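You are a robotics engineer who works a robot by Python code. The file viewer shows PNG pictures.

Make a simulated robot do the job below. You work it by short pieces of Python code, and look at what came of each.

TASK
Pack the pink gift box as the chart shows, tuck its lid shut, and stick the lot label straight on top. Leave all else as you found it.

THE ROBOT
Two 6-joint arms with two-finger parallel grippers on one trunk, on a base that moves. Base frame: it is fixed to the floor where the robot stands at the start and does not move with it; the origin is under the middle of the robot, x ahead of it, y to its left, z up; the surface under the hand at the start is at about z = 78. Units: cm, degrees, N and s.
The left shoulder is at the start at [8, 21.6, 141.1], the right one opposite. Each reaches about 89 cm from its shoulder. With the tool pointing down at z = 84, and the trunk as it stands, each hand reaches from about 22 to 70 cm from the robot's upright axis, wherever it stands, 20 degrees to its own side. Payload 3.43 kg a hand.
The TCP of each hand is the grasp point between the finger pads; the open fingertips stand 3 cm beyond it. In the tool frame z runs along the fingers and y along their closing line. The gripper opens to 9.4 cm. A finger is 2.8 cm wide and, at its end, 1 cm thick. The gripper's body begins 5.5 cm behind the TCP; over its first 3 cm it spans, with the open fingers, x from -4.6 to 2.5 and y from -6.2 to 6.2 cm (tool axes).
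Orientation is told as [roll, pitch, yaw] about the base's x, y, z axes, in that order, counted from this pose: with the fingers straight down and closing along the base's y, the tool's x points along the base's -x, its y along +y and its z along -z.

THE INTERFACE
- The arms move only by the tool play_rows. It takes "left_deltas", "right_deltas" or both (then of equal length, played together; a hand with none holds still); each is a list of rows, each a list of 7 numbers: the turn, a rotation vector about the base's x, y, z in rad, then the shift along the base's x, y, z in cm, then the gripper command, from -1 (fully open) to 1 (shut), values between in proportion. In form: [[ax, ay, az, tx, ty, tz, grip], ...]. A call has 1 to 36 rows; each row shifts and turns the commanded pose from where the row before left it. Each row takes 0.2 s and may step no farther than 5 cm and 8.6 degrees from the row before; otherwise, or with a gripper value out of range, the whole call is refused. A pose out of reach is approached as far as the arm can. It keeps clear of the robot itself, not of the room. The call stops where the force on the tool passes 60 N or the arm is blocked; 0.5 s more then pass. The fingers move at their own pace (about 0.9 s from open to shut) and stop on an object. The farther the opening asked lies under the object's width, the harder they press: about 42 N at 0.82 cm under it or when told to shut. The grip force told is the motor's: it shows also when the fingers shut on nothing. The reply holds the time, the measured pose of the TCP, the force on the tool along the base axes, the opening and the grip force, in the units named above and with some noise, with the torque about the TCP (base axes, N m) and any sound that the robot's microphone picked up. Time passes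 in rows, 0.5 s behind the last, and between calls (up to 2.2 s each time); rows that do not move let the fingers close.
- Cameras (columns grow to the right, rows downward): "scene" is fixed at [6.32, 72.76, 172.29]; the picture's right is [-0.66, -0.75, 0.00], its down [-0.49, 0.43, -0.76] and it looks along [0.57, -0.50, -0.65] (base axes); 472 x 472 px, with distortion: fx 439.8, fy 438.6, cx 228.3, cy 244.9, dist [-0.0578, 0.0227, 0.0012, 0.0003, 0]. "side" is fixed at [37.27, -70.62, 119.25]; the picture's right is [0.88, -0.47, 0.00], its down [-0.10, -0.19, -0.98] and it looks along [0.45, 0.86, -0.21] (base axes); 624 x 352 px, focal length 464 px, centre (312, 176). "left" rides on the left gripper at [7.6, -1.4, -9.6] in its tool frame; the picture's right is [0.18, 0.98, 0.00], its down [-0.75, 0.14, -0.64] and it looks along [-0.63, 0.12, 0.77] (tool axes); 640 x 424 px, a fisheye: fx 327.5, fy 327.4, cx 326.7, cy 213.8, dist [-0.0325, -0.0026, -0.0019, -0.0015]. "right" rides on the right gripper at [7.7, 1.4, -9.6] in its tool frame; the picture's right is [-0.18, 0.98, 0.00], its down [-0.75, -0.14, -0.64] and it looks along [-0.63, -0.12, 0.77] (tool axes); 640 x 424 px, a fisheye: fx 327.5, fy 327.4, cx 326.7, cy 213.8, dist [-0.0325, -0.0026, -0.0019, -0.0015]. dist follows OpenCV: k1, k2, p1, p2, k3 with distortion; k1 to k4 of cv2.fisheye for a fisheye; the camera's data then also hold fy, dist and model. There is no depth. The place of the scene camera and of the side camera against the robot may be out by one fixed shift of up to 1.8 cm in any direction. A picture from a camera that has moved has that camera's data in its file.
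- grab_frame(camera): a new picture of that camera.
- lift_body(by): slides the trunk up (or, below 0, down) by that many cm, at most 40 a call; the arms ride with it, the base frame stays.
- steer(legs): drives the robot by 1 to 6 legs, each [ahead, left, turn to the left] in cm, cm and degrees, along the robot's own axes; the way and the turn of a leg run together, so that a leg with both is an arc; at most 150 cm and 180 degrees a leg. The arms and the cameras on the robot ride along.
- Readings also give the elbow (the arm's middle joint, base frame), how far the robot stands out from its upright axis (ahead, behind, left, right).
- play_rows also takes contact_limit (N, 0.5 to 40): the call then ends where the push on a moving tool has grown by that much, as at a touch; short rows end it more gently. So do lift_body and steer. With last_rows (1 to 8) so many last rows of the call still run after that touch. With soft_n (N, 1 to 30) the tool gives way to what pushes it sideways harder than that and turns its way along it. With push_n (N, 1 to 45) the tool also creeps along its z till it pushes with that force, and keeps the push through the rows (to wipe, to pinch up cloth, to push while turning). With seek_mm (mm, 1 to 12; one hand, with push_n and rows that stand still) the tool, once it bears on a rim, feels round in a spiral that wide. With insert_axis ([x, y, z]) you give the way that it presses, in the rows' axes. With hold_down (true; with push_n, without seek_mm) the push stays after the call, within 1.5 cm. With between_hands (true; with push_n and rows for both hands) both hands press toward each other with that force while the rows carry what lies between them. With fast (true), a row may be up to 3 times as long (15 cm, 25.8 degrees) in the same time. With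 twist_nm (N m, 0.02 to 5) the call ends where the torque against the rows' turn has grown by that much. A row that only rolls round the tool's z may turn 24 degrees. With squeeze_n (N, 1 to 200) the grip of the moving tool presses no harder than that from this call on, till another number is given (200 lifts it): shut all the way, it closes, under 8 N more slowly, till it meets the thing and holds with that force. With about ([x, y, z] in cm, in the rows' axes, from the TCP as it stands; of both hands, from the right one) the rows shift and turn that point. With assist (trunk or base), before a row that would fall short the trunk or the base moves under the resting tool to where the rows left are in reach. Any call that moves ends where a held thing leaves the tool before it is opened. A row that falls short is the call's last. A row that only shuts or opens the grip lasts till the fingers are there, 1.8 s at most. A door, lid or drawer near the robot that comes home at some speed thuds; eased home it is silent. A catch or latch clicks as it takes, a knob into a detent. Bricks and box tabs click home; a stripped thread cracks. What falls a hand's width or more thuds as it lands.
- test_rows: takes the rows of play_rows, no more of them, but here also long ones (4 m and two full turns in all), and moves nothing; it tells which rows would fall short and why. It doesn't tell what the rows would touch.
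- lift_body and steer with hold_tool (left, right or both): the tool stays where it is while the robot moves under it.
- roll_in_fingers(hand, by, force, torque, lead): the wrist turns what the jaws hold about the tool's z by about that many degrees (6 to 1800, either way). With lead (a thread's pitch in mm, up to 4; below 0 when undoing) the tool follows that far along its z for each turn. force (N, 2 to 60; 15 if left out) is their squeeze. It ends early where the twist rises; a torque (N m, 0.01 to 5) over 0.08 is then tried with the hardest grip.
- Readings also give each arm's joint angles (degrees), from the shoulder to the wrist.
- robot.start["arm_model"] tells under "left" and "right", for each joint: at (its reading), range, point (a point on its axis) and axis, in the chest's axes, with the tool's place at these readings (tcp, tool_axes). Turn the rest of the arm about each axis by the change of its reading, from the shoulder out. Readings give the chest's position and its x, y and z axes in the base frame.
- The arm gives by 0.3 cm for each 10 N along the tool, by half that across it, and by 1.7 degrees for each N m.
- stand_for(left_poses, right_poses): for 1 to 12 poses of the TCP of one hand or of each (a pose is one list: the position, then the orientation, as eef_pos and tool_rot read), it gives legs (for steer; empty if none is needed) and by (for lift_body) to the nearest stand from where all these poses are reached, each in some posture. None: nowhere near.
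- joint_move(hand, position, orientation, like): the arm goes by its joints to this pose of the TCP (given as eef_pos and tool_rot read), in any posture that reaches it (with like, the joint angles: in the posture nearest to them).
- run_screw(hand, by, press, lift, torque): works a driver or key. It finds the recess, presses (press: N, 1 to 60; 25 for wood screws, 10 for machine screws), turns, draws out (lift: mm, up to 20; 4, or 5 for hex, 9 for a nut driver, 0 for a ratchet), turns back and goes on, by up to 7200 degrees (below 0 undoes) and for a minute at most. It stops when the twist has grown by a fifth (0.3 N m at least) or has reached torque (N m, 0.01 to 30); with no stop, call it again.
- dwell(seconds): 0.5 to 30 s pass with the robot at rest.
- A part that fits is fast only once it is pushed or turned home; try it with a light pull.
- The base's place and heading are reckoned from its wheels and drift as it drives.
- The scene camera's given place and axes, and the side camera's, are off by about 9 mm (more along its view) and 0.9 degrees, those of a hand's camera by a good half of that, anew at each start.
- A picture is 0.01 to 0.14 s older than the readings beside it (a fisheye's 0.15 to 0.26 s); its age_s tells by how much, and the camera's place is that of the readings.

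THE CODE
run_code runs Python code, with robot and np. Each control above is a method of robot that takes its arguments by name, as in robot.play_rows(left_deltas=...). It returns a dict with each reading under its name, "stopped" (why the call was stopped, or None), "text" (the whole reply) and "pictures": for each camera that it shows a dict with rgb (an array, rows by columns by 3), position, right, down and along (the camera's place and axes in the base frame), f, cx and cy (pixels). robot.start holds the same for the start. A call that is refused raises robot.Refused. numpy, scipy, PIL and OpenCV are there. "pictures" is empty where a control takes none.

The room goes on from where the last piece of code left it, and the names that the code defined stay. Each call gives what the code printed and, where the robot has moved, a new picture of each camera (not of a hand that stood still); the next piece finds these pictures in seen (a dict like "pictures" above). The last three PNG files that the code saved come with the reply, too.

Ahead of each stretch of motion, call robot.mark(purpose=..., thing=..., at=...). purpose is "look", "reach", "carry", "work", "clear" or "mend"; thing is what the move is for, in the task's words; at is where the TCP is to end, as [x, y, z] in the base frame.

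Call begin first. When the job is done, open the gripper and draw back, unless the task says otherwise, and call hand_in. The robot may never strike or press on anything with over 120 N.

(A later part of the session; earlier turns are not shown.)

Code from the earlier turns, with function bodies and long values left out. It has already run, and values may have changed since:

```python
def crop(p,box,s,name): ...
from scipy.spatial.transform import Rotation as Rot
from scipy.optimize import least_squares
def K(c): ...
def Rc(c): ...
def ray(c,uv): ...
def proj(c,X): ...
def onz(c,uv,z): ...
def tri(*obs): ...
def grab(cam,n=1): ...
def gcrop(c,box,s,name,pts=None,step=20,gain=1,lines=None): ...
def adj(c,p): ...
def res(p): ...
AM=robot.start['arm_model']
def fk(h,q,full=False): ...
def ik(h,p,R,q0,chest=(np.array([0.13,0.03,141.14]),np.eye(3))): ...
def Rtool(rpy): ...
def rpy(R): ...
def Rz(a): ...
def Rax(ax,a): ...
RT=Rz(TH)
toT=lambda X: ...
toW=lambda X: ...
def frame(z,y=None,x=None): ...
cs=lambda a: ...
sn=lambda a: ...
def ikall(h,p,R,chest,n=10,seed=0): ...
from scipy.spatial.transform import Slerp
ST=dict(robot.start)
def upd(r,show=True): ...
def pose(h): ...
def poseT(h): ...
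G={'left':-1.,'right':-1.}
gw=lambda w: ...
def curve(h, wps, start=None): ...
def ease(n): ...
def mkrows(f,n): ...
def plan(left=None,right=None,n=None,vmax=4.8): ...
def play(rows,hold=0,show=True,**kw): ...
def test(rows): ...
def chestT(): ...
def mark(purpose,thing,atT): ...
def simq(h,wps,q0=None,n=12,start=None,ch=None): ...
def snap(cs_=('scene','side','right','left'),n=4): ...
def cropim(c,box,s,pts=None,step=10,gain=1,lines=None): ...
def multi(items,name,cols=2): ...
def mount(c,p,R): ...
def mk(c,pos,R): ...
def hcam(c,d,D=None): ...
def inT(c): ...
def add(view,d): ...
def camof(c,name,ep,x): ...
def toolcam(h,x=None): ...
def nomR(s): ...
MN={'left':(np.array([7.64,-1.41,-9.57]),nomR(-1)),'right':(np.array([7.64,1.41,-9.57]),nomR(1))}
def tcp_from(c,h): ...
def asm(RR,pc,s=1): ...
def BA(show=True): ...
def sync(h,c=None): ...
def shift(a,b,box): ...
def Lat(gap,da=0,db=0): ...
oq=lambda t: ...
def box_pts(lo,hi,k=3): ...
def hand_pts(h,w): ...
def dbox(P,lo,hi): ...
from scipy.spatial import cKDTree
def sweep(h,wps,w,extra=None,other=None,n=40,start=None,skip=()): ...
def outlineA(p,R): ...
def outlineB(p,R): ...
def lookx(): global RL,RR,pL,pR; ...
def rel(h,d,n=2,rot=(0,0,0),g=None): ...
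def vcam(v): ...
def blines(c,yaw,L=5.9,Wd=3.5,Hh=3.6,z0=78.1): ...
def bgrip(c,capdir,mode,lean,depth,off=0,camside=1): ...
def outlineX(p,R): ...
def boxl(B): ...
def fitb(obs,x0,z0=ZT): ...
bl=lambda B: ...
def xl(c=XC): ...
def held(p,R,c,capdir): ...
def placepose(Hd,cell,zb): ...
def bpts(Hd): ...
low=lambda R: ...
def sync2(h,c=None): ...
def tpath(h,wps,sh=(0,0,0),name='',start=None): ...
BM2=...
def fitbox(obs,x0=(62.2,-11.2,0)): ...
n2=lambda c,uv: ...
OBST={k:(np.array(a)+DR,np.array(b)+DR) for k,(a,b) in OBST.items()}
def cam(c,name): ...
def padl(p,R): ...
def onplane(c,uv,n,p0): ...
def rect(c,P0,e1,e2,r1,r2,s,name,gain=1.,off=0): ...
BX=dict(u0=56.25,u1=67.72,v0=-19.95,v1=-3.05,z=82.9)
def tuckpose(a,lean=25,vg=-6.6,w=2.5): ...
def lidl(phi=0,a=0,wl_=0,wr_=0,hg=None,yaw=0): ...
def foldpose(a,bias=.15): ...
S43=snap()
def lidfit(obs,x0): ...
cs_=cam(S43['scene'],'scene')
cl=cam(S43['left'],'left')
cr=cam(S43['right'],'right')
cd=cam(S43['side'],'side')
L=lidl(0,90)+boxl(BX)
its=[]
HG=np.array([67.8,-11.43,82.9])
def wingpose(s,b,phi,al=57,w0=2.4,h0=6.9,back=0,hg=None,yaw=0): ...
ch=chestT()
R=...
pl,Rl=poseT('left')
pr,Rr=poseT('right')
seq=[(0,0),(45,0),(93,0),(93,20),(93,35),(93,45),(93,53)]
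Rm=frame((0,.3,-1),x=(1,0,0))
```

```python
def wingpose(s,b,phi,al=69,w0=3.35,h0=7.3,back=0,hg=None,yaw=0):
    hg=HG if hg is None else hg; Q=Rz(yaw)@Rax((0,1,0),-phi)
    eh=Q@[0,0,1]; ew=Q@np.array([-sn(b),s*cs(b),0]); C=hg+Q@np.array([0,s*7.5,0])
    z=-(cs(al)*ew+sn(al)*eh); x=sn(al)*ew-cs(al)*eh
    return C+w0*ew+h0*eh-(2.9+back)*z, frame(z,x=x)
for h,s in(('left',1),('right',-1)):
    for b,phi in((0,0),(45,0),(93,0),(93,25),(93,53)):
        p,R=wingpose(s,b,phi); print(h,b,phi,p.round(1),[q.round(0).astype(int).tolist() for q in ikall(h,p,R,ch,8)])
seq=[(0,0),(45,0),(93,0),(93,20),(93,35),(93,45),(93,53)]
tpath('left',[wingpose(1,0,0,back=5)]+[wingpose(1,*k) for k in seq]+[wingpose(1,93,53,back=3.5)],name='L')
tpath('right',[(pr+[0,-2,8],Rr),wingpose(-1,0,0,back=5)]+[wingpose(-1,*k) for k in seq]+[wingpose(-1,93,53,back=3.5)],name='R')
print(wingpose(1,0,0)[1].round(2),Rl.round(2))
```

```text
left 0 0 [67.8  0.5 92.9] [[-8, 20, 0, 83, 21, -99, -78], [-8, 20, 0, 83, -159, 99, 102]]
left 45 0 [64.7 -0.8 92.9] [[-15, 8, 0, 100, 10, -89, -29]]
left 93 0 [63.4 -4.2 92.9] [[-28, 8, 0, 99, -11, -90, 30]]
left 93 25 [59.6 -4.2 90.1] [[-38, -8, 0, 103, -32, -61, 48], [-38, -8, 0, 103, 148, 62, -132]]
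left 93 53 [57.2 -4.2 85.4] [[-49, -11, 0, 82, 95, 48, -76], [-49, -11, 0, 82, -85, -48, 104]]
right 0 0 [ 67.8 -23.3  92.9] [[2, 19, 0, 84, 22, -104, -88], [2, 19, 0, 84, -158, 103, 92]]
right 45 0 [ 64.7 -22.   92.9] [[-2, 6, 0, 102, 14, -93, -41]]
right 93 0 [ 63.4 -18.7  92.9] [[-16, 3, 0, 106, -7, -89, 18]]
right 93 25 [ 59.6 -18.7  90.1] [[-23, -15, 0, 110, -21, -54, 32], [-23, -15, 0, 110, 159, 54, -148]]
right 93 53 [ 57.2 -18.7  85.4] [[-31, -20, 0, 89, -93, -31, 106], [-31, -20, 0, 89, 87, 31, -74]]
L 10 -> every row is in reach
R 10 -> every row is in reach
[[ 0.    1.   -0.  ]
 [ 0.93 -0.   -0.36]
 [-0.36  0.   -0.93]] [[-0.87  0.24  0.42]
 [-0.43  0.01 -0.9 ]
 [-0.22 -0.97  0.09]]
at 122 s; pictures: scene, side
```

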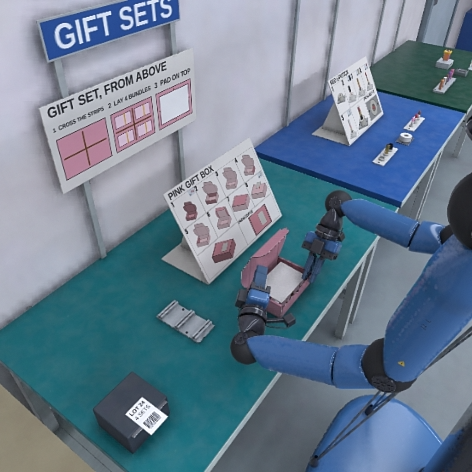

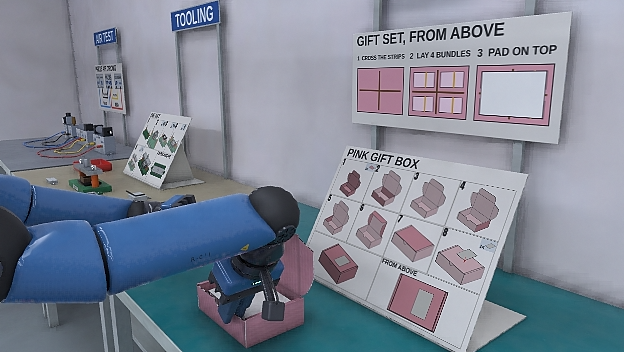

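```python
def lidpts(phi=0,a=64,bl=0,br=0,hg=None,parts=('panel','flap','wl','wr'),yaw=0):
    hg=HG if hg is None else hg; Q=Rz(yaw)@Rax((0,1,0),-phi); o=[]
    if 'panel' in parts: o+=[(0,v,h) for v in np.linspace(-7.5,7.5,31) for h in np.linspace(0,11.05,23)]
    if 'flap' in parts:
        for w in np.linspace(0,4.2,12):
            hv=np.interp(w,[0,2.4,3.7,4.2],[7.08,7.08,6.5,5.2]); o+=[(-w*sn(a),v,11.05+w*cs(a)) for v in np.linspace(-hv,hv,31)]
    for s,b,k in((1,bl,'wl'),(-1,br,'wr')):
        if k in parts:
            for w in np.linspace(0,4.05,10):
                h0=np.interp(w,[0,.4,1.5,2.5,3.3,4.05],[0,.1,.8,1.8,3.2,4.8]); h1=10.65-w*1.45/4.05
                o+=[(-w*sn(b),s*(7.5+w*cs(b)),h) for h in np.linspace(h0,h1,20)]
    return hg+np.array(o)@Q.T
def dense_hand(h,w):
    o=w/2
    P=[box_pts((-1.35,o,.5),(1.35,o+1.05,2.9),7),box_pts((-1.35,-o-1.05,.5),(1.35,-o,2.9),7),box_pts((-1.5,o,-5.5),(1.5,o+1.7,.5),11),box_pts((-1.5,-o-1.7,-5.5),(1.5,-o,.5),11),
       box_pts((-2.6,-6.2,-11),(2.6,6.2,-5.5),12),box_pts((-4.6,-2,-10.5),(-2.6,2,-6),5),box_pts((-3.6,-3.6,-24),(3.6,3.6,-11),8)]
    P.append(MN[h][0]+box_pts((-2.2,-1.6,-3),(2.2,1.6,.2),5)@MN[h][1])
    return np.concatenate(P)
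def clear(h,wps,w,other,n=30,start=None,keys=('box','table','chart')):
    f,L=curve(h,wps,start); P=dense_hand(h,w); kd=cKDTree(other); o=[]
    for t in np.linspace(0,1,n+1):
        p,R,g=f(t); Q=p+P@R.T; o.append([kd.query(Q)[0].min()]+[dbox(Q,*OBST[k]) for k in keys])
    o=np.array(o); print(h,'other',o[:,0].round(1).tolist(),{k:round(o[:,i+1].min(),1) for i,k in enumerate(keys)})
def slerp(Ra,Rb,t): return Slerp([0,1],Rot.from_matrix([Ra,Rb]))(t).as_matrix()
pl,Rl=poseT('left'); pr,Rr=poseT('right')
pL,RL=wingpose(1,0,0,back=4); pR,RR=wingpose(-1,0,0,back=4)
wl=[(pl+[-.3,2.5,1.2],slerp(Rl,RL,.2),gw(1.2)),((64.3,4,97.3),slerp(Rl,RL,.65),gw(2)),(pL,RL,gw(2))]
wr=[(pr+[.2,-.5,3.2],Rr,G['right']),((59,-23,94.5),slerp(Rr,RR,.5),gw(2)),((64.3,-25.5,97.5),RR,gw(2)),(pR,RR,gw(2))]
LP=lidpts()
clear('left',wl,2,LP); clear('right',wr,2,LP)
rows=plan(left=wl,right=wr); test(rows)
# whole sequence, both hands
def both(wl,wr):
    out={}
    for h,ws in(('left',wl),('right',wr)):
        p,R=poseT(h); rr=[]
        for w in ws:
            q=np.array(w[0],float); rv=Rot.from_matrix(w[1]@R.T).as_rotvec(); rr.append([float(x) for x in np.r_[toW(rv),toW(q-p),G[h]]]); p,R=q,w[1]
        out[h+'_deltas']=rr
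    print(robot.test_rows(**out)['text'])
seq=[(0,0),(30,0),(60,0),(93,0),(93,20),(93,35),(93,45),(93,53)]
both([wl[0]]+wl+[wingpose(1,*k) for k in seq]+[wingpose(1,93,53)],wr+[wingpose(-1,*k) for k in seq]+[wingpose(-1,93,53,back=3.5)])
for b,phi in((0,0),(45,0),(93,0),(93,53)):
    p,R=wingpose(1,b,phi); Q=p+dense_hand('left',.5)@R.T; p2,R2=wingpose(-1,b,phi); Q2=p2+dense_hand('right',.5)@R2.T
    print(b,phi,'flap',cKDTree(lidpts(phi,64,parts=('flap',))).query(Q)[0].min().round(2),'panel',cKDTree(lidpts(phi,parts=('panel',))).query(Q)[0].min().round(2),'box',round(dbox(Q,*OBST['box']),2),'table',round(dbox(Q,*OBST['table']),2),'hands',cKDTree(Q2).query(Q)[0].min().round(2))
```

```text
left other [2.3, 2.5, 2.6, 2.7, 2.7, 2.8, 2.9, 2.9, 3.0, 3.1, 3.2, 3.3, 3.4, 3.5, 3.7, 3.8, 3.8, 3.9, 3.9, 3.8, 3.8, 3.6, 3.5, 3.3, 3.2, 3.0, 2.9, 2.7, 2.5, 2.3, 2.2] {'box': np.float64(7.3), 'table': np.float64(7.2), 'chart': np.float64(11.3)}
right other [3.8, 3.6, 3.3, 3.1, 2.9, 2.7, 2.6, 2.7, 2.9, 3.4, 3.9, 4.4, 5.0, 4.9, 4.8, 4.7, 4.6, 4.6, 4.6, 4.5, 4.4, 4.4, 4.2, 3.9, 3.6, 3.4, 3.1, 2.9, 2.7, 2.4, 2.2] {'box': np.float64(0.0), 'table': np.float64(3.9), 'chart': np.float64(10.9)}
17 rows: every row is in reach
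every row is in reach
0 0 flap 3.38 panel 2.12 box 7.7 table 11.62 hands 19.18
45 0 flap 2.17 panel 2.12 box 6.97 table 11.62 hands 11.79
93 0 flap 0.15 panel 2.04 box 6.82 table 11.62 hands 1.49
93 53 flap 0.15 panel 2.04 box 0.38 table 1.92 hands 1.49
at 122 s; pictures: scene, side
```

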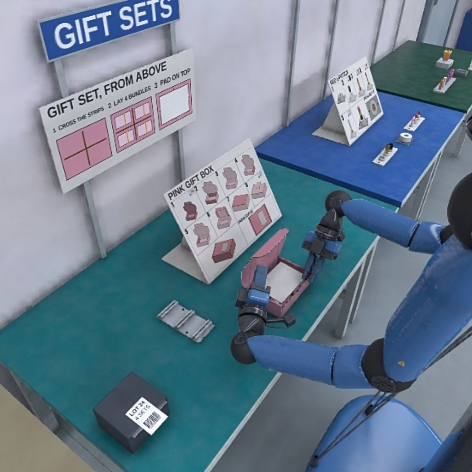

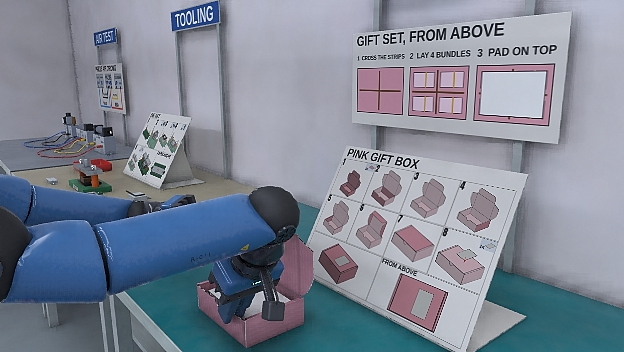

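```python
WP=dict(al=67,w0=3.2,h0=7.25)
pL,RL=wingpose(1,0,0,back=3.5,**WP); pR,RR=wingpose(-1,0,0,back=3.5,**WP)
wl=[(pl+[-.3,2.5,1.2],slerp(Rl,RL,.2),gw(1.2)),((64.3,4,97),slerp(Rl,RL,.65),gw(2)),(pL,RL,gw(2))]
wr=[(pr+[.2,-.5,3.2],Rr,G['right']),((59,-23,94.2),slerp(Rr,RR,.5),gw(2)),((64.3,-25.3,97),RR,gw(2)),(pR,RR,gw(2))]
clear('left',wl,2,LP); clear('right',wr,2,LP)
mark('reach','side wings of the lid',wingpose(1,0,0,**WP)[0])
r=play(plan(left=wl,right=wr),hold=2)
S44=snap()
cs_=cam(S44['scene'],'scene'); cl=cam(S44['left'],'left'); cr=cam(S44['right'],'right'); cd=cam(S44['side'],'side')
BX=dict(u0=56.35,u1=67.82,v0=-19.88,v1=-2.98,z=82.9)
L=lidl(0,64)+boxl(BX)
print(pL,pR)
multi([(cl,(200,0,560,330),2.2,dict(lines=L,step=20)),(cr,(100,0,460,330),2.2,dict(lines=L,step=20))],'a.png')
multi([(cs_,(220,210,330,330),5.5,dict(lines=L)),(cd,(190,200,340,350),5,dict(lines=L))],'b.png')
```

```text
left other [2.3, 2.5, 2.6, 2.7, 2.7, 2.8, 2.9, 2.9, 3.0, 3.1, 3.2, 3.2, 3.3, 3.4, 3.5, 3.6, 3.7, 3.7, 3.7, 3.6, 3.5, 3.4, 3.2, 3.1, 2.9, 2.7, 2.5, 2.3, 2.0, 1.8, 1.7] {'box': np.float64(7.3), 'table': np.float64(7.2), 'chart': np.float64(11.1)}
right other [3.8, 3.6, 3.3, 3.1, 2.9, 2.7, 2.6, 2.7, 2.9, 3.3, 3.8, 4.4, 5.0, 5.0, 4.9, 4.7, 4.6, 4.6, 4.6, 4.5, 4.4, 4.3, 3.9, 3.5, 3.2, 2.9, 2.6, 2.3, 2.1, 1.8, 1.7] {'box': np.float64(0.0), 'table': np.float64(3.9), 'chart': np.float64(10.7)}
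t 125.8 stopped: None
  left T [67.82  2.08 95.87] rpyT [ -0.4 -23.2 -89.8] w 1.97 gf 0.1 F_T [-0.49  0.61  1.3 ] q [  -5   20    0   88   24 -105  -78]
  right T [ 67.71 -24.42  96.21] rpyT [  0.1 -22.9  89.9] w 1.98 gf 0.1 F_T [-0.41  0.49  0.  ] q [   4   20    0   88   24 -109  -87]
  TEXT: left joints allow a turn about the tool's z of: [90.0, -250.0] | right joints allow a turn about the tool's z of: [250.0, -80.0]
[67.8   1.77 96.04] [ 67.8  -24.63  96.04]
at 126 s; pictures: scene, right, left, side, a.png, b.png
```

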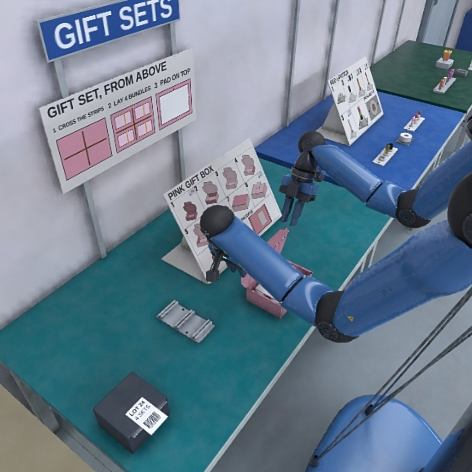

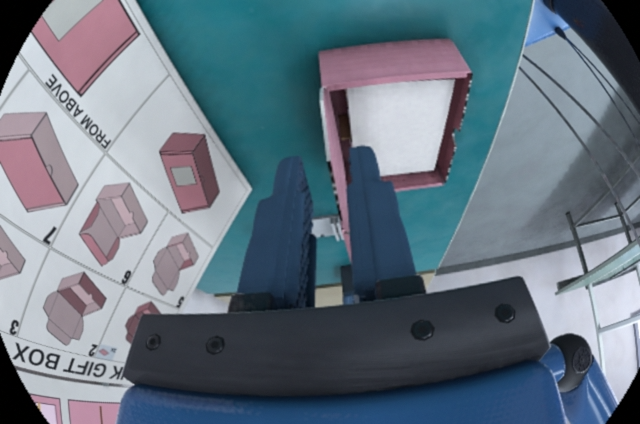

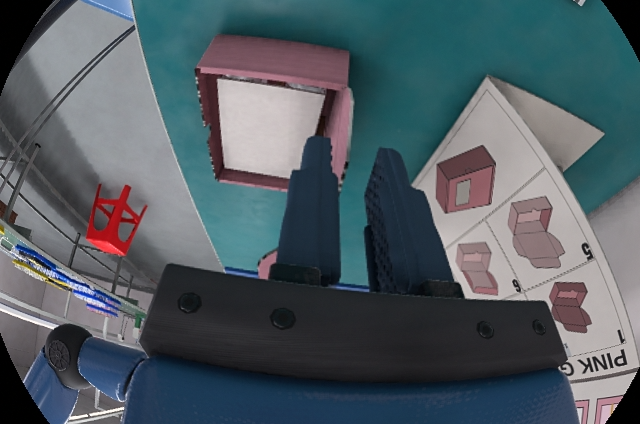

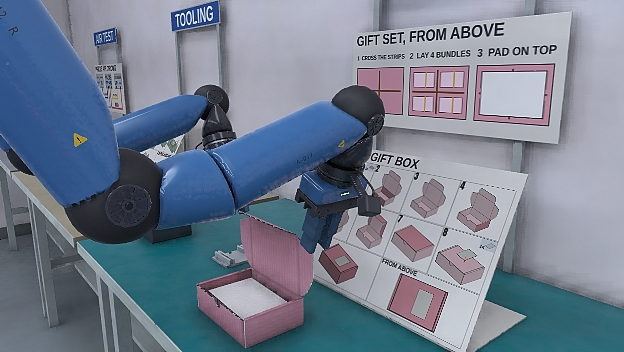

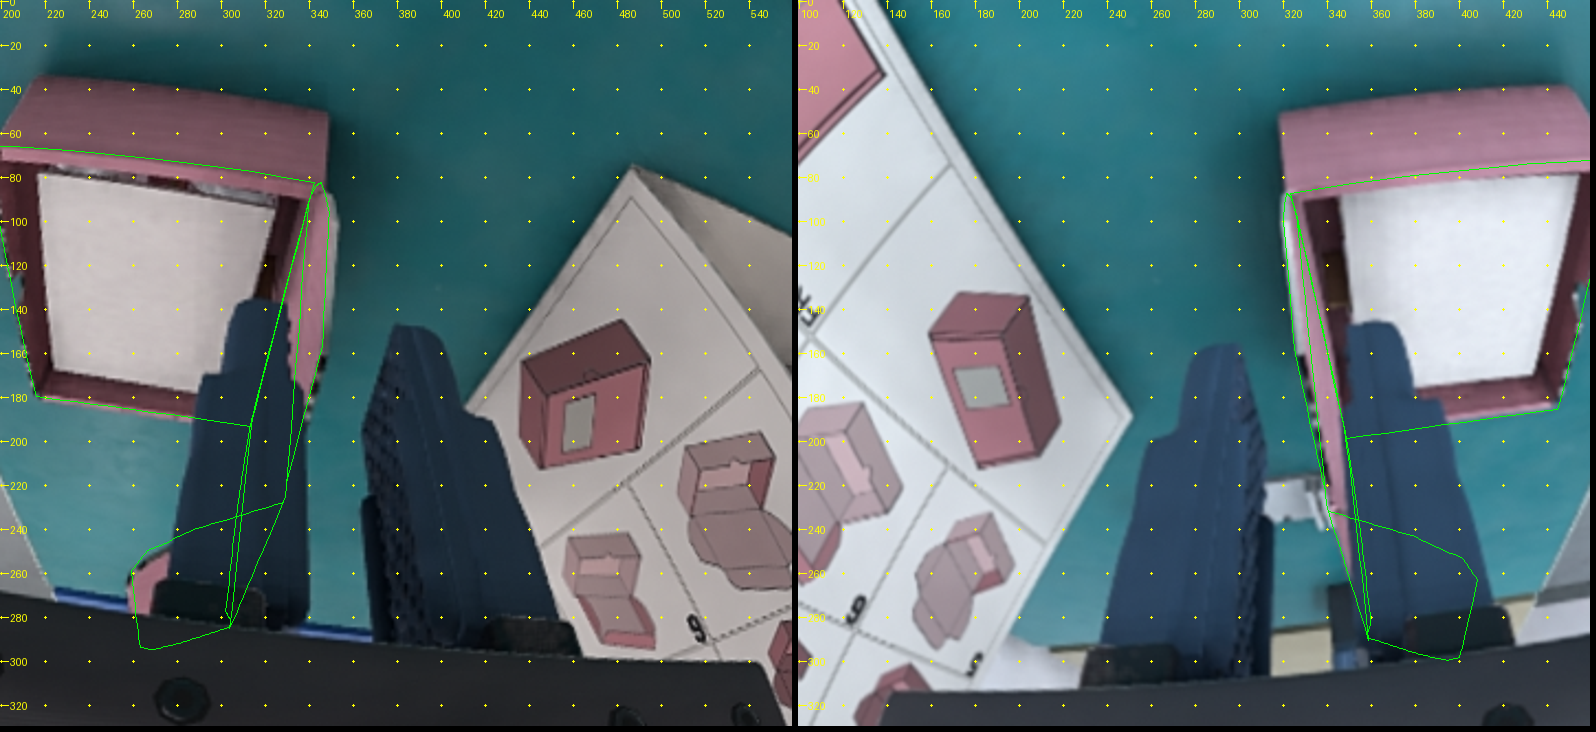

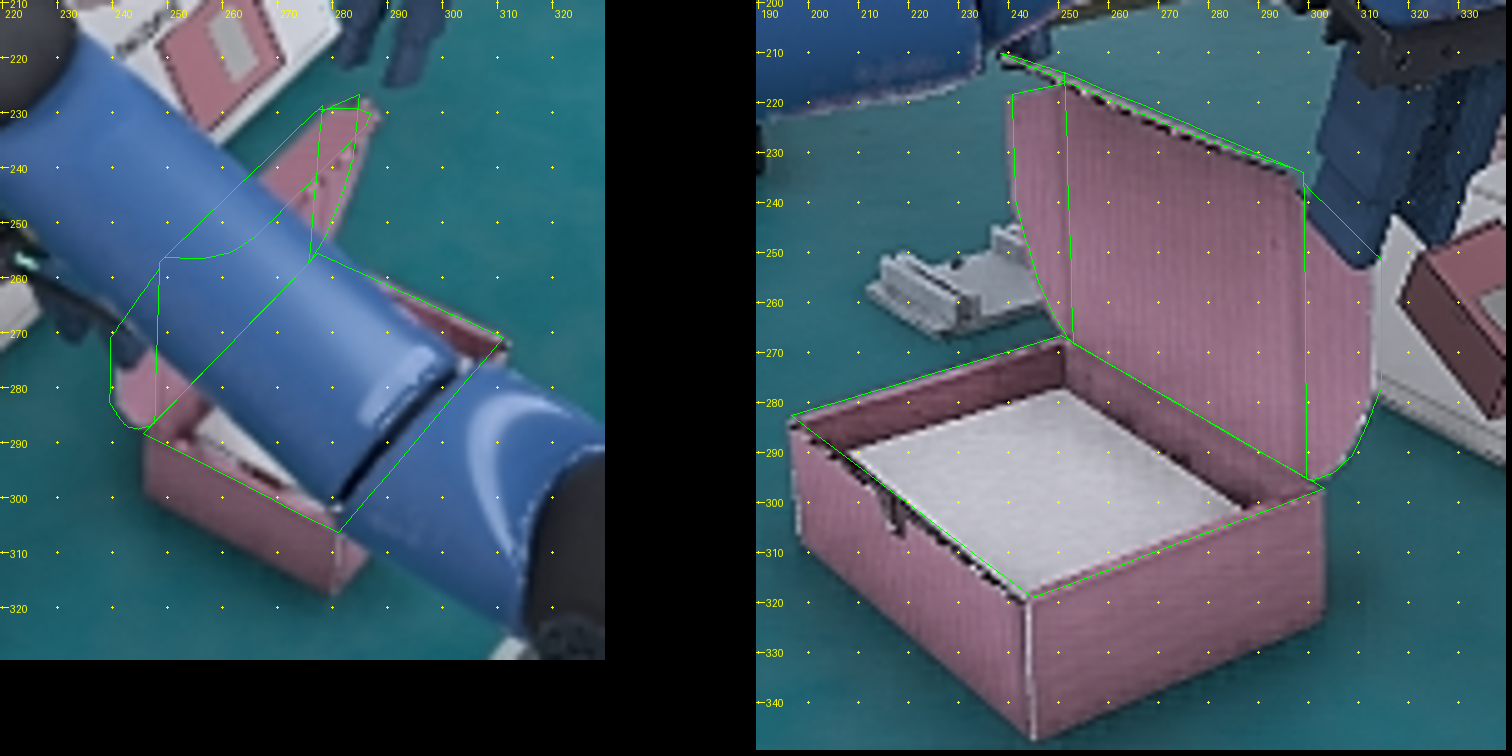

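```python
multi([(cl,(185,25,365,205),4.4,dict(gain=1.4)),(cr,(305,25,485,205),4.4,dict(gain=1.2))],'a.png')
```

```text
at 126 s; pictures: a.png
```

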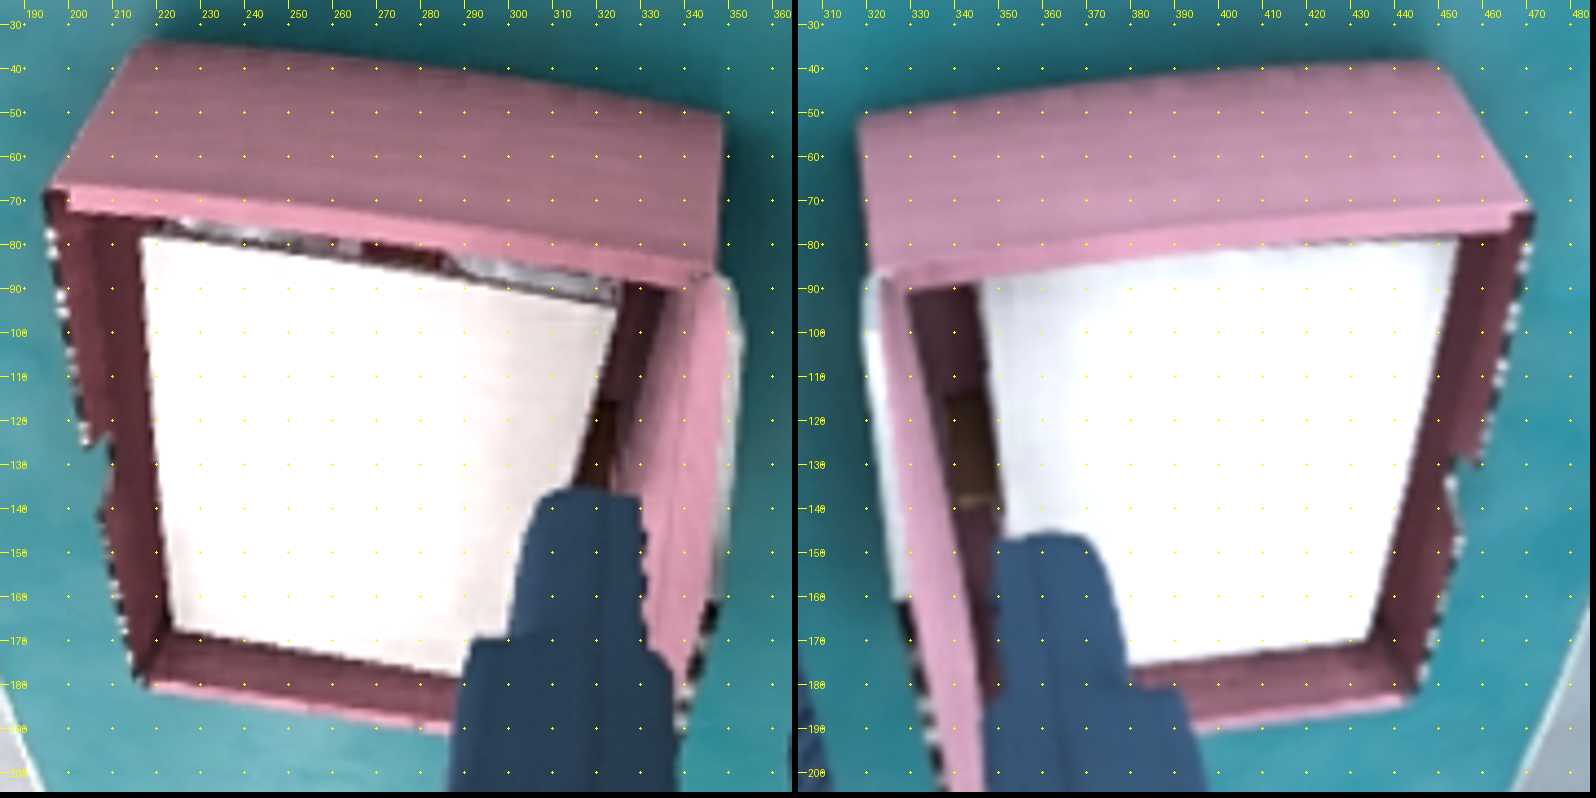

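```python
ol={'FLt':(195,67),'FLb':(216.5,34.3),'BLb':(349,50.5),'BLt':(346.5,84),'FRt':(215.5,181)}
or_={'FRt':(471,70.5),'FRb':(449.5,38.7),'BRb':(318,51),'BRt':(320.5,85),'FLt':(444.5,185)}
print(fitbox([(cl,ol)]),fitbox([(cr,or_)]))
print(fitbox([(cd,{'FRt':(245,319.5),'FRb':(245,347.5),'BRb':(303.3,322.5),'BRt':(303,297.5),'FLt':(196.3,283),'FLb':(198,308)})]))
def fitbox4(c,d):
    def f(x): return np.concatenate([proj(c,np.r_[x[:2],x[3]]+Rz(x[2])@BM2[k])-uv for k,uv in d.items()])
    s=least_squares(f,(62.1,-11.4,0,0)); return s.x,np.abs(s.fun).mean()
print(fitbox4(cl,ol),fitbox4(cr,or_))
for h in('left','right'): print(h,poseT(h)[0],tcp_from(S44[h],h)[0])
# wing outer top corner on the plane v = const
print(onplane(cl,[(347,161),(351,100)],(0,1,0),(0,.12,0)),onplane(cr,[(328,161),(321,100)],(0,1,0),(0,-22.98,0)))
```

```text
(array([ 62.31, -11.56,  -0.74]), np.float64(0.9103878045214302)) (array([ 62.24, -11.65,  -0.28]), np.float64(0.6127634426859416))
(array([ 61.98, -11.54,   0.14]), np.float64(0.26974062491039774))
(array([ 62.31, -11.39,  -0.81,   0.21]), np.float64(0.795001915343245)) (array([ 62.26, -11.8 ,  -0.28,   0.2 ]), np.float64(0.5022149258137901))
left [67.82  2.08 95.87] [67.79  2.01 95.92]
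right [ 67.71 -24.42  96.21] [ 67.63 -24.64  96.09]
[[67.86  0.12 92.34]
 [67.92  0.12 88.01]] [[ 67.68 -22.98  92.15]
 [ 67.75 -22.98  87.68]]
at 126 s; pictures: none, as the robot has not moved
```

```python
HG=np.array([67.85,-11.53,82.95])
for h,pc,Rc_ in(('left',pL,RL),('right',pR,RR)):
    p,R=sync2(h,S44[h]); ST[h+'_eef_pos']=toW((p+pc)/2); ST[h+'_tool_rot']=rpy(RT@slerp(R,Rc_,.5))
a=wingpose(1,0,0,**WP); b=wingpose(-1,0,0,**WP)
mark('reach','side wings of the lid',a[0])
rows=plan(left=[(a[0],a[1],gw(1.6))],right=[(b[0],b[1],gw(1.6))],n=4)
rows['left_deltas']+=[[0,0,0,0,0,0,gw(.02)]]; rows['right_deltas']+=[[0,0,0,0,0,0,gw(.3)]]
r=play(rows,hold=2)
CMD={'left':a,'right':b}
S45=snap()
cs_=cam(S45['scene'],'scene'); cl=cam(S45['left'],'left'); cr=cam(S45['right'],'right'); cd=cam(S45['side'],'side')
BX=dict(u0=56.4,u1=67.87,v0=-19.98,v1=-3.08,z=82.9)
L=lidl(0,64)+boxl(BX)
print(a[0],b[0])
multi([(cl,(220,20,440,260),3.3,dict(lines=L,step=20)),(cr,(230,20,450,260),3.3,dict(lines=L,step=20))],'a.png')
multi([(cs_,(220,210,330,330),5.5,dict(lines=L)),(cd,(190,200,340,350),5,dict(lines=L))],'b.png')
```

```text
t 128.5 stopped: None
  left T [67.89  0.35 92.79] rpyT [ -0.1 -22.8 -90. ] w 0.09 gf 24.6 F_T [ 1.02 -0.   -0.4 ] q [ -7  20   0  83  23 -99 -78]
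  right T [ 67.94 -23.3   92.81] rpyT [  0.3 -23.   90. ] w 0.29 gf 0.2 F_T [-1.08  0.73  0.2 ] q [   3   20    0   83   24 -103  -88]
  TEXT: left joints allow a turn about the tool's z of: [90.0, -250.0] | right joints allow a turn about the tool's z of: [260.0, -80.0]
[67.85  0.3  92.87] [ 67.85 -23.36  92.87]
at 129 s; pictures: scene, right, left, side, a.png, b.png
```

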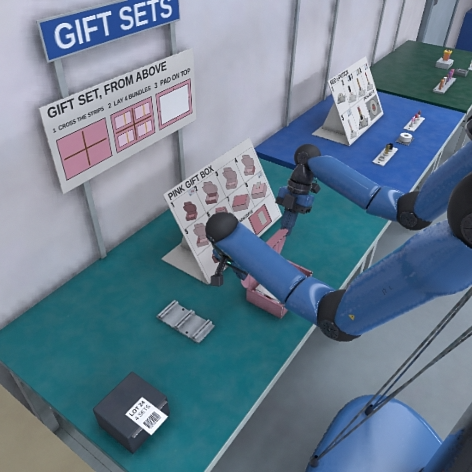

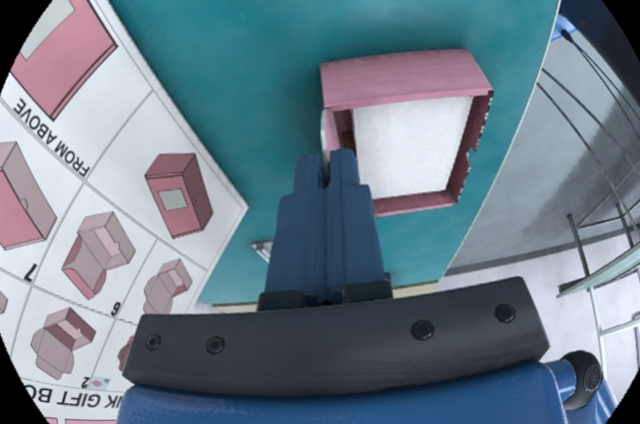

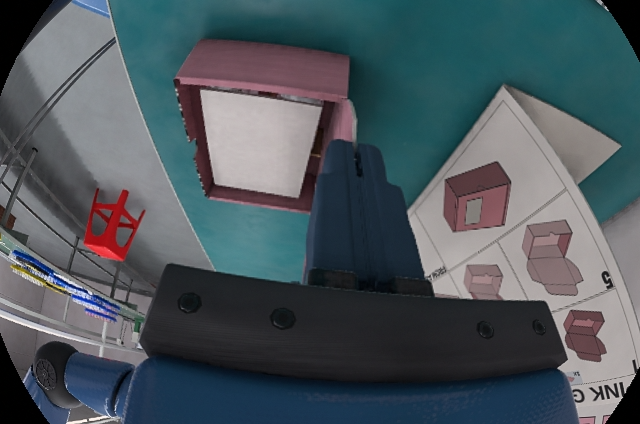

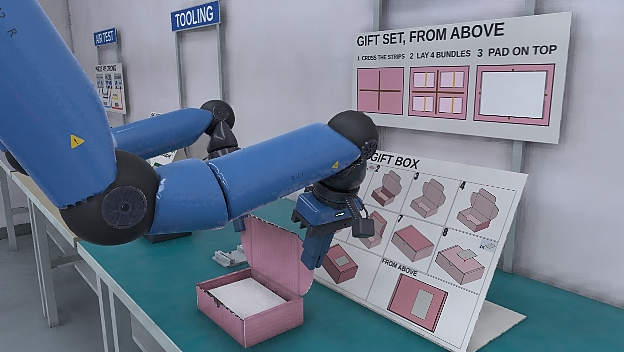

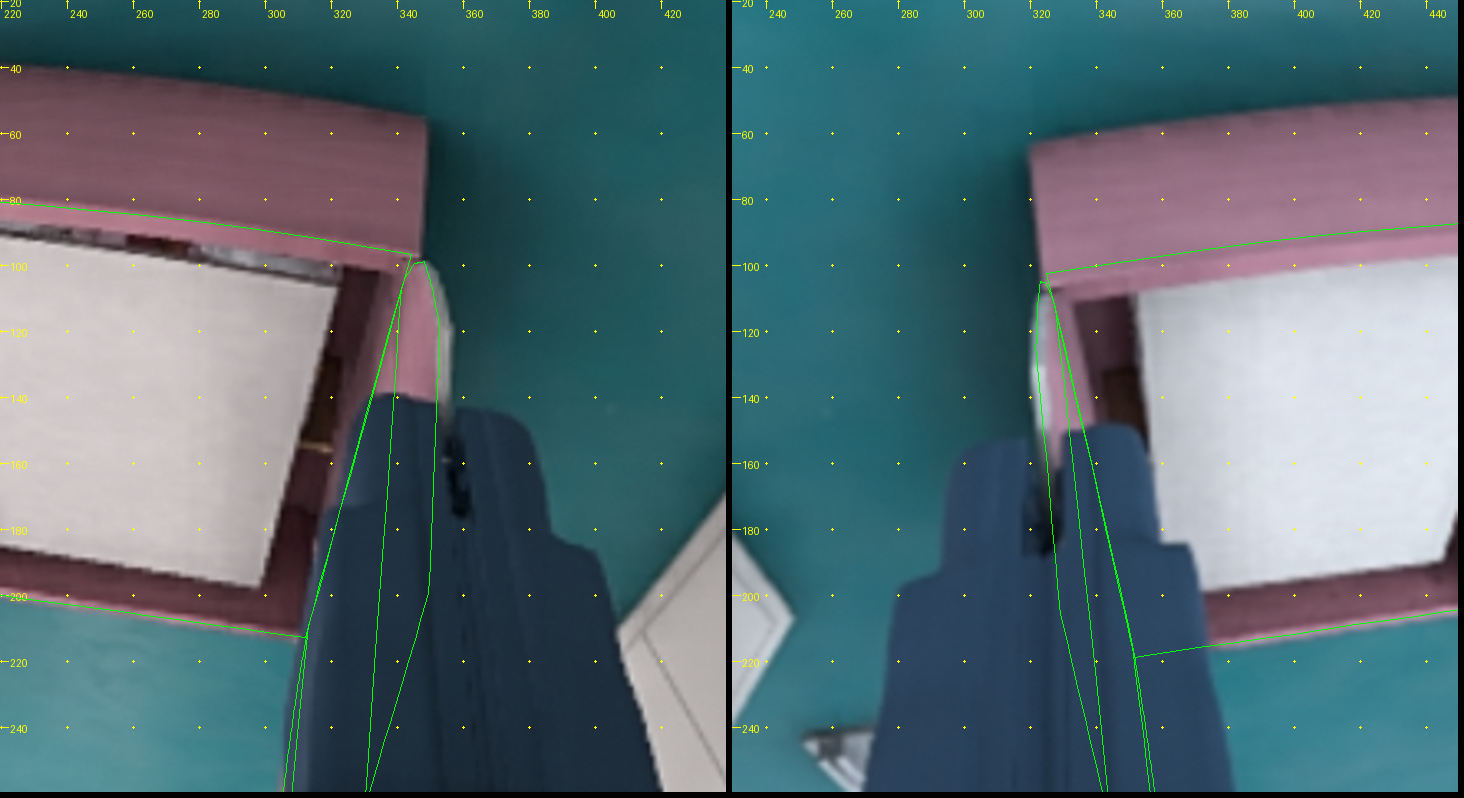

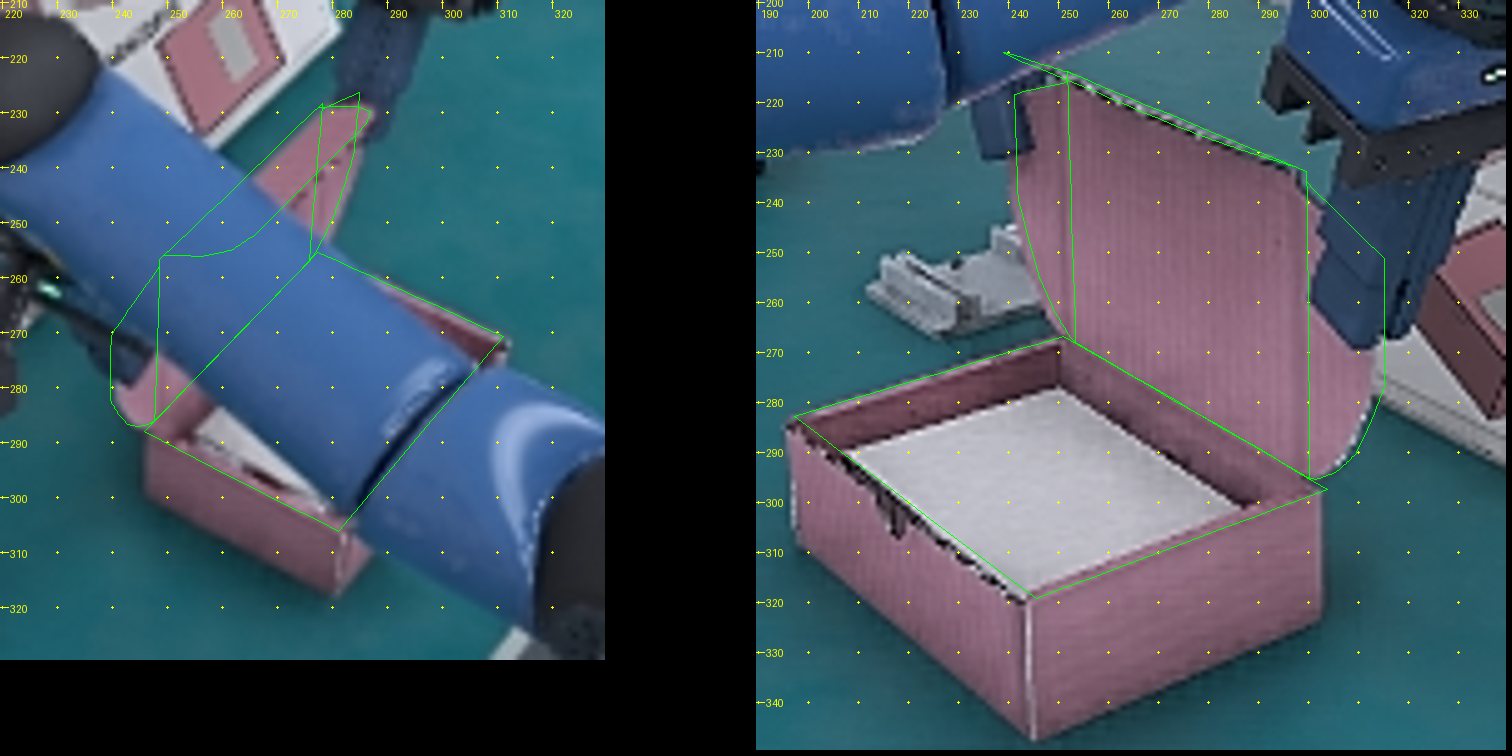

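```python
def rows_from(ps,g):
    gs=g if np.ndim(g) else [g]*(len(ps)-1)
    return [[float(x) for x in np.r_[toW(Rot.from_matrix(ps[i+1][1]@ps[i][1].T).as_rotvec()),toW(np.array(ps[i+1][0])-np.array(ps[i][0])),gs[i]]] for i in range(len(ps)-1)]
def ease(n): t=np.linspace(0,1,n+1); return .5*t+.5*(1-np.cos(np.pi*t))/2
bs=93*ease(15)
rows={'left_deltas':rows_from([wingpose(1,b,0,**WP) for b in bs],G['left']),'right_deltas':rows_from([wingpose(-1,b,0,**WP) for b in bs],G['right'])}
test(rows)
mark('work','side wings of the lid',wingpose(1,93,0,**WP)[0])
r=play(rows,hold=2,contact_limit=15)
def look(phi,a,bl,br,bs=(220,210,330,330),bd=(190,200,340,350),bl_=(100,0,560,330),br_=(100,0,560,330),yaw=0,sc=1.7):
    global SS,cs_,cl,cr,cd
    SS=snap(); cs_=cam(SS['scene'],'scene'); cl=cam(SS['left'],'left'); cr=cam(SS['right'],'right'); cd=cam(SS['side'],'side')
    L=lidl(phi,a,bl,br,yaw=yaw)+boxl(BX)
    multi([(cl,bl_,sc,dict(lines=L,step=20)),(cr,br_,sc,dict(lines=L,step=20))],'a.png')
    multi([(cs_,bs,5.5,dict(lines=L)),(cd,bd,5,dict(lines=L))],'b.png')
look(0,64,93,93); S46=SS
print(wingpose(1,93,0,**WP)[0],wingpose(-1,93,0,**WP)[0])
```

```text
15 rows: every row is in reach
t 132.4 stopped: None
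  left T [63.7  -4.06 92.96] rpyT [  0.1 -22.9   3.2] w 0.09 gf 24.6 F_T [ 0.24  2.2  -0.2 ] q [-29   8   0 100 -12 -88  30]
  right T [ 63.41 -18.75  92.86] rpyT [ -0.1 -22.9  -2.9] w 0.31 gf 0.6 F_T [-0.59 -1.92 -0.2 ] q [-17   2   0 106  -8 -87  18]
  TEXT: left joints allow a turn about the tool's z of: [200.0, -140.0] | right joints allow a turn about the tool's z of: [150.0, -190.0]
[63.52 -4.26 92.87] [ 63.52 -18.8   92.87]
at 132 s; pictures: scene, right, left, side, a.png, b.png
```

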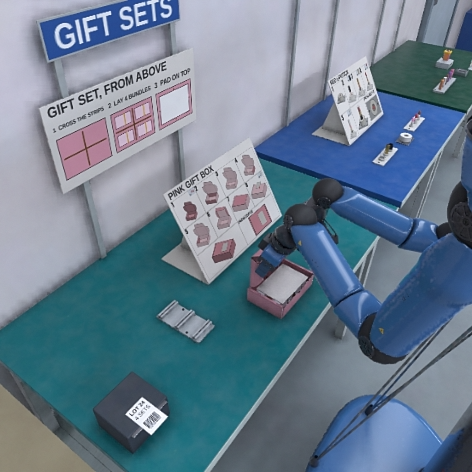

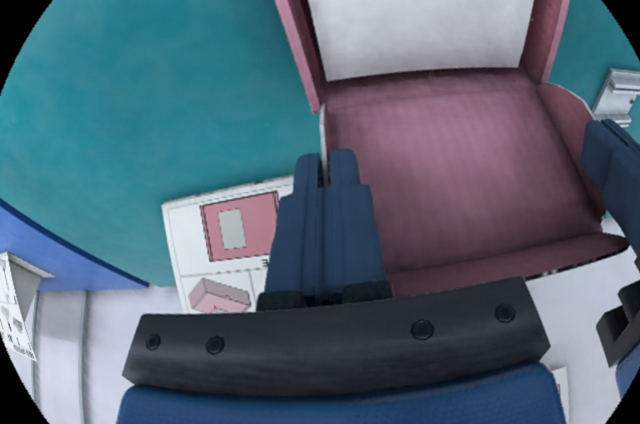

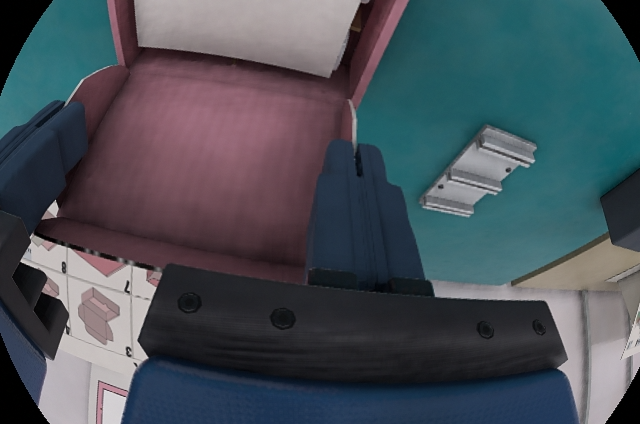

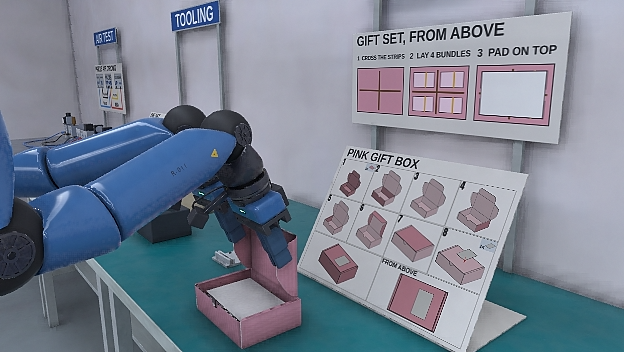

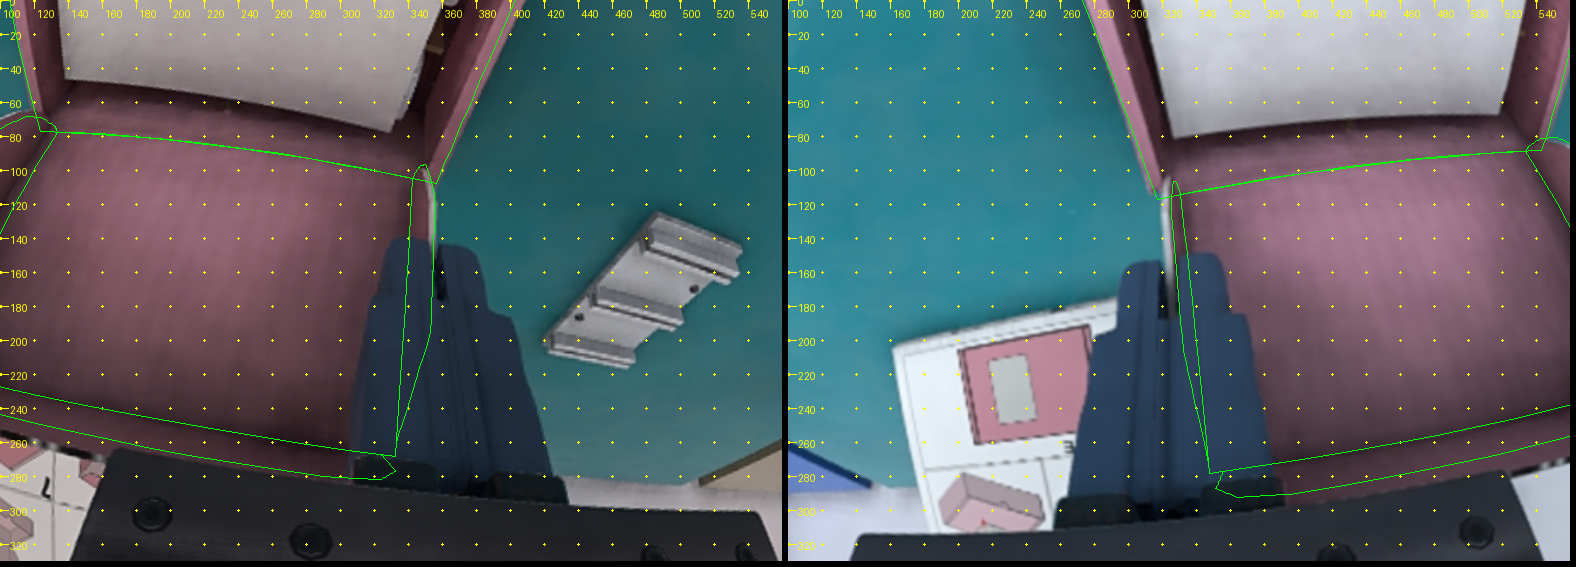

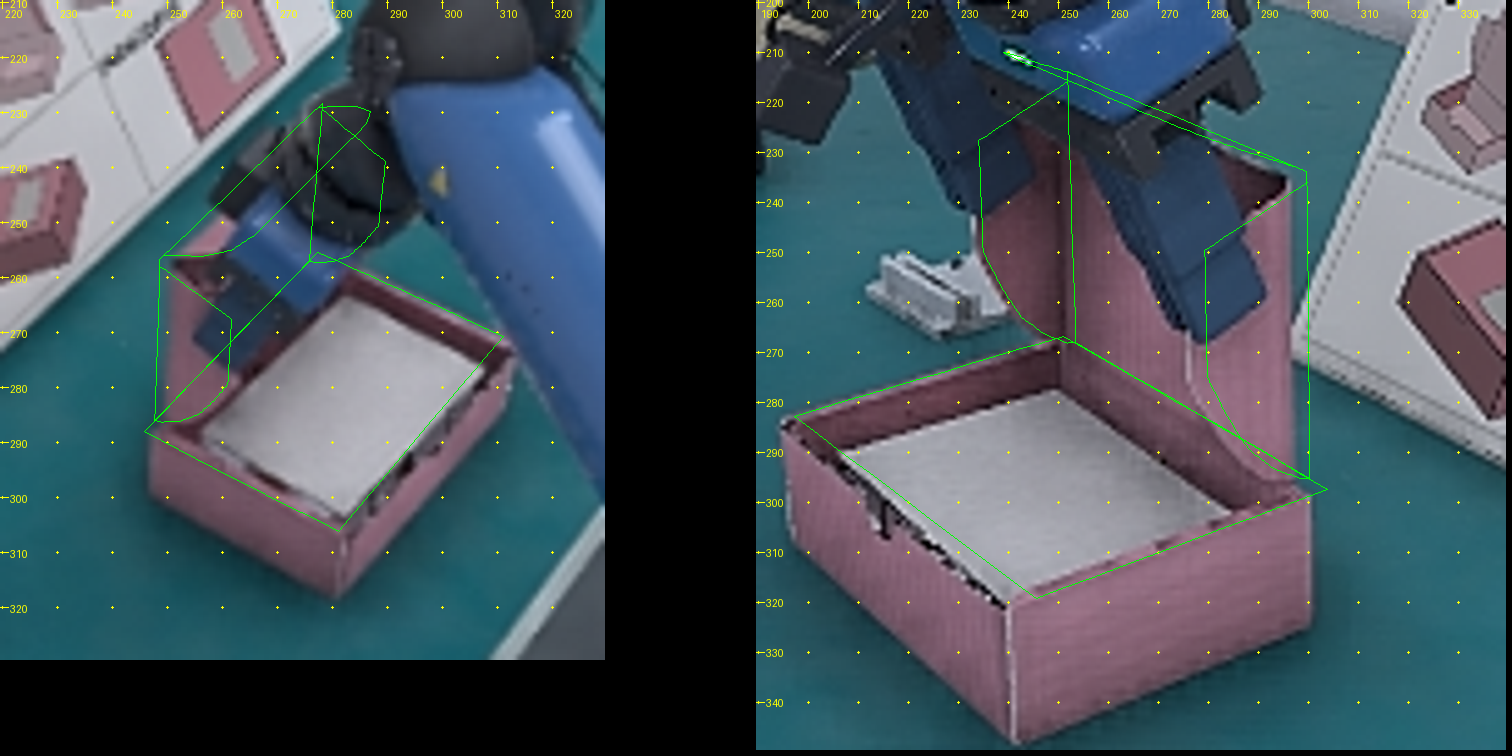

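```python
x,e=fitbox([(cd,{'FRt':(240.5,320.7),'FRb':(241,348.5),'BRb':(300.3,324),'BRt':(300.3,298.5),'FLt':(194.3,283.7),'FLb':(196,308.5)})]); print(x,e)
multi([(cl,(310,0,420,180),4.3,dict(gain=1.4)),(cr,(265,0,375,180),4.3,dict(gain=1.3)),(cl,(50,0,160,180),4.3,dict(gain=1.4)),(cr,(505,0,615,180),4.3,dict(gain=1.3))],'a.png',4)
```

```text
[ 61.47 -11.51  -0.92] 0.30207182787835524
at 132 s; pictures: a.png
```

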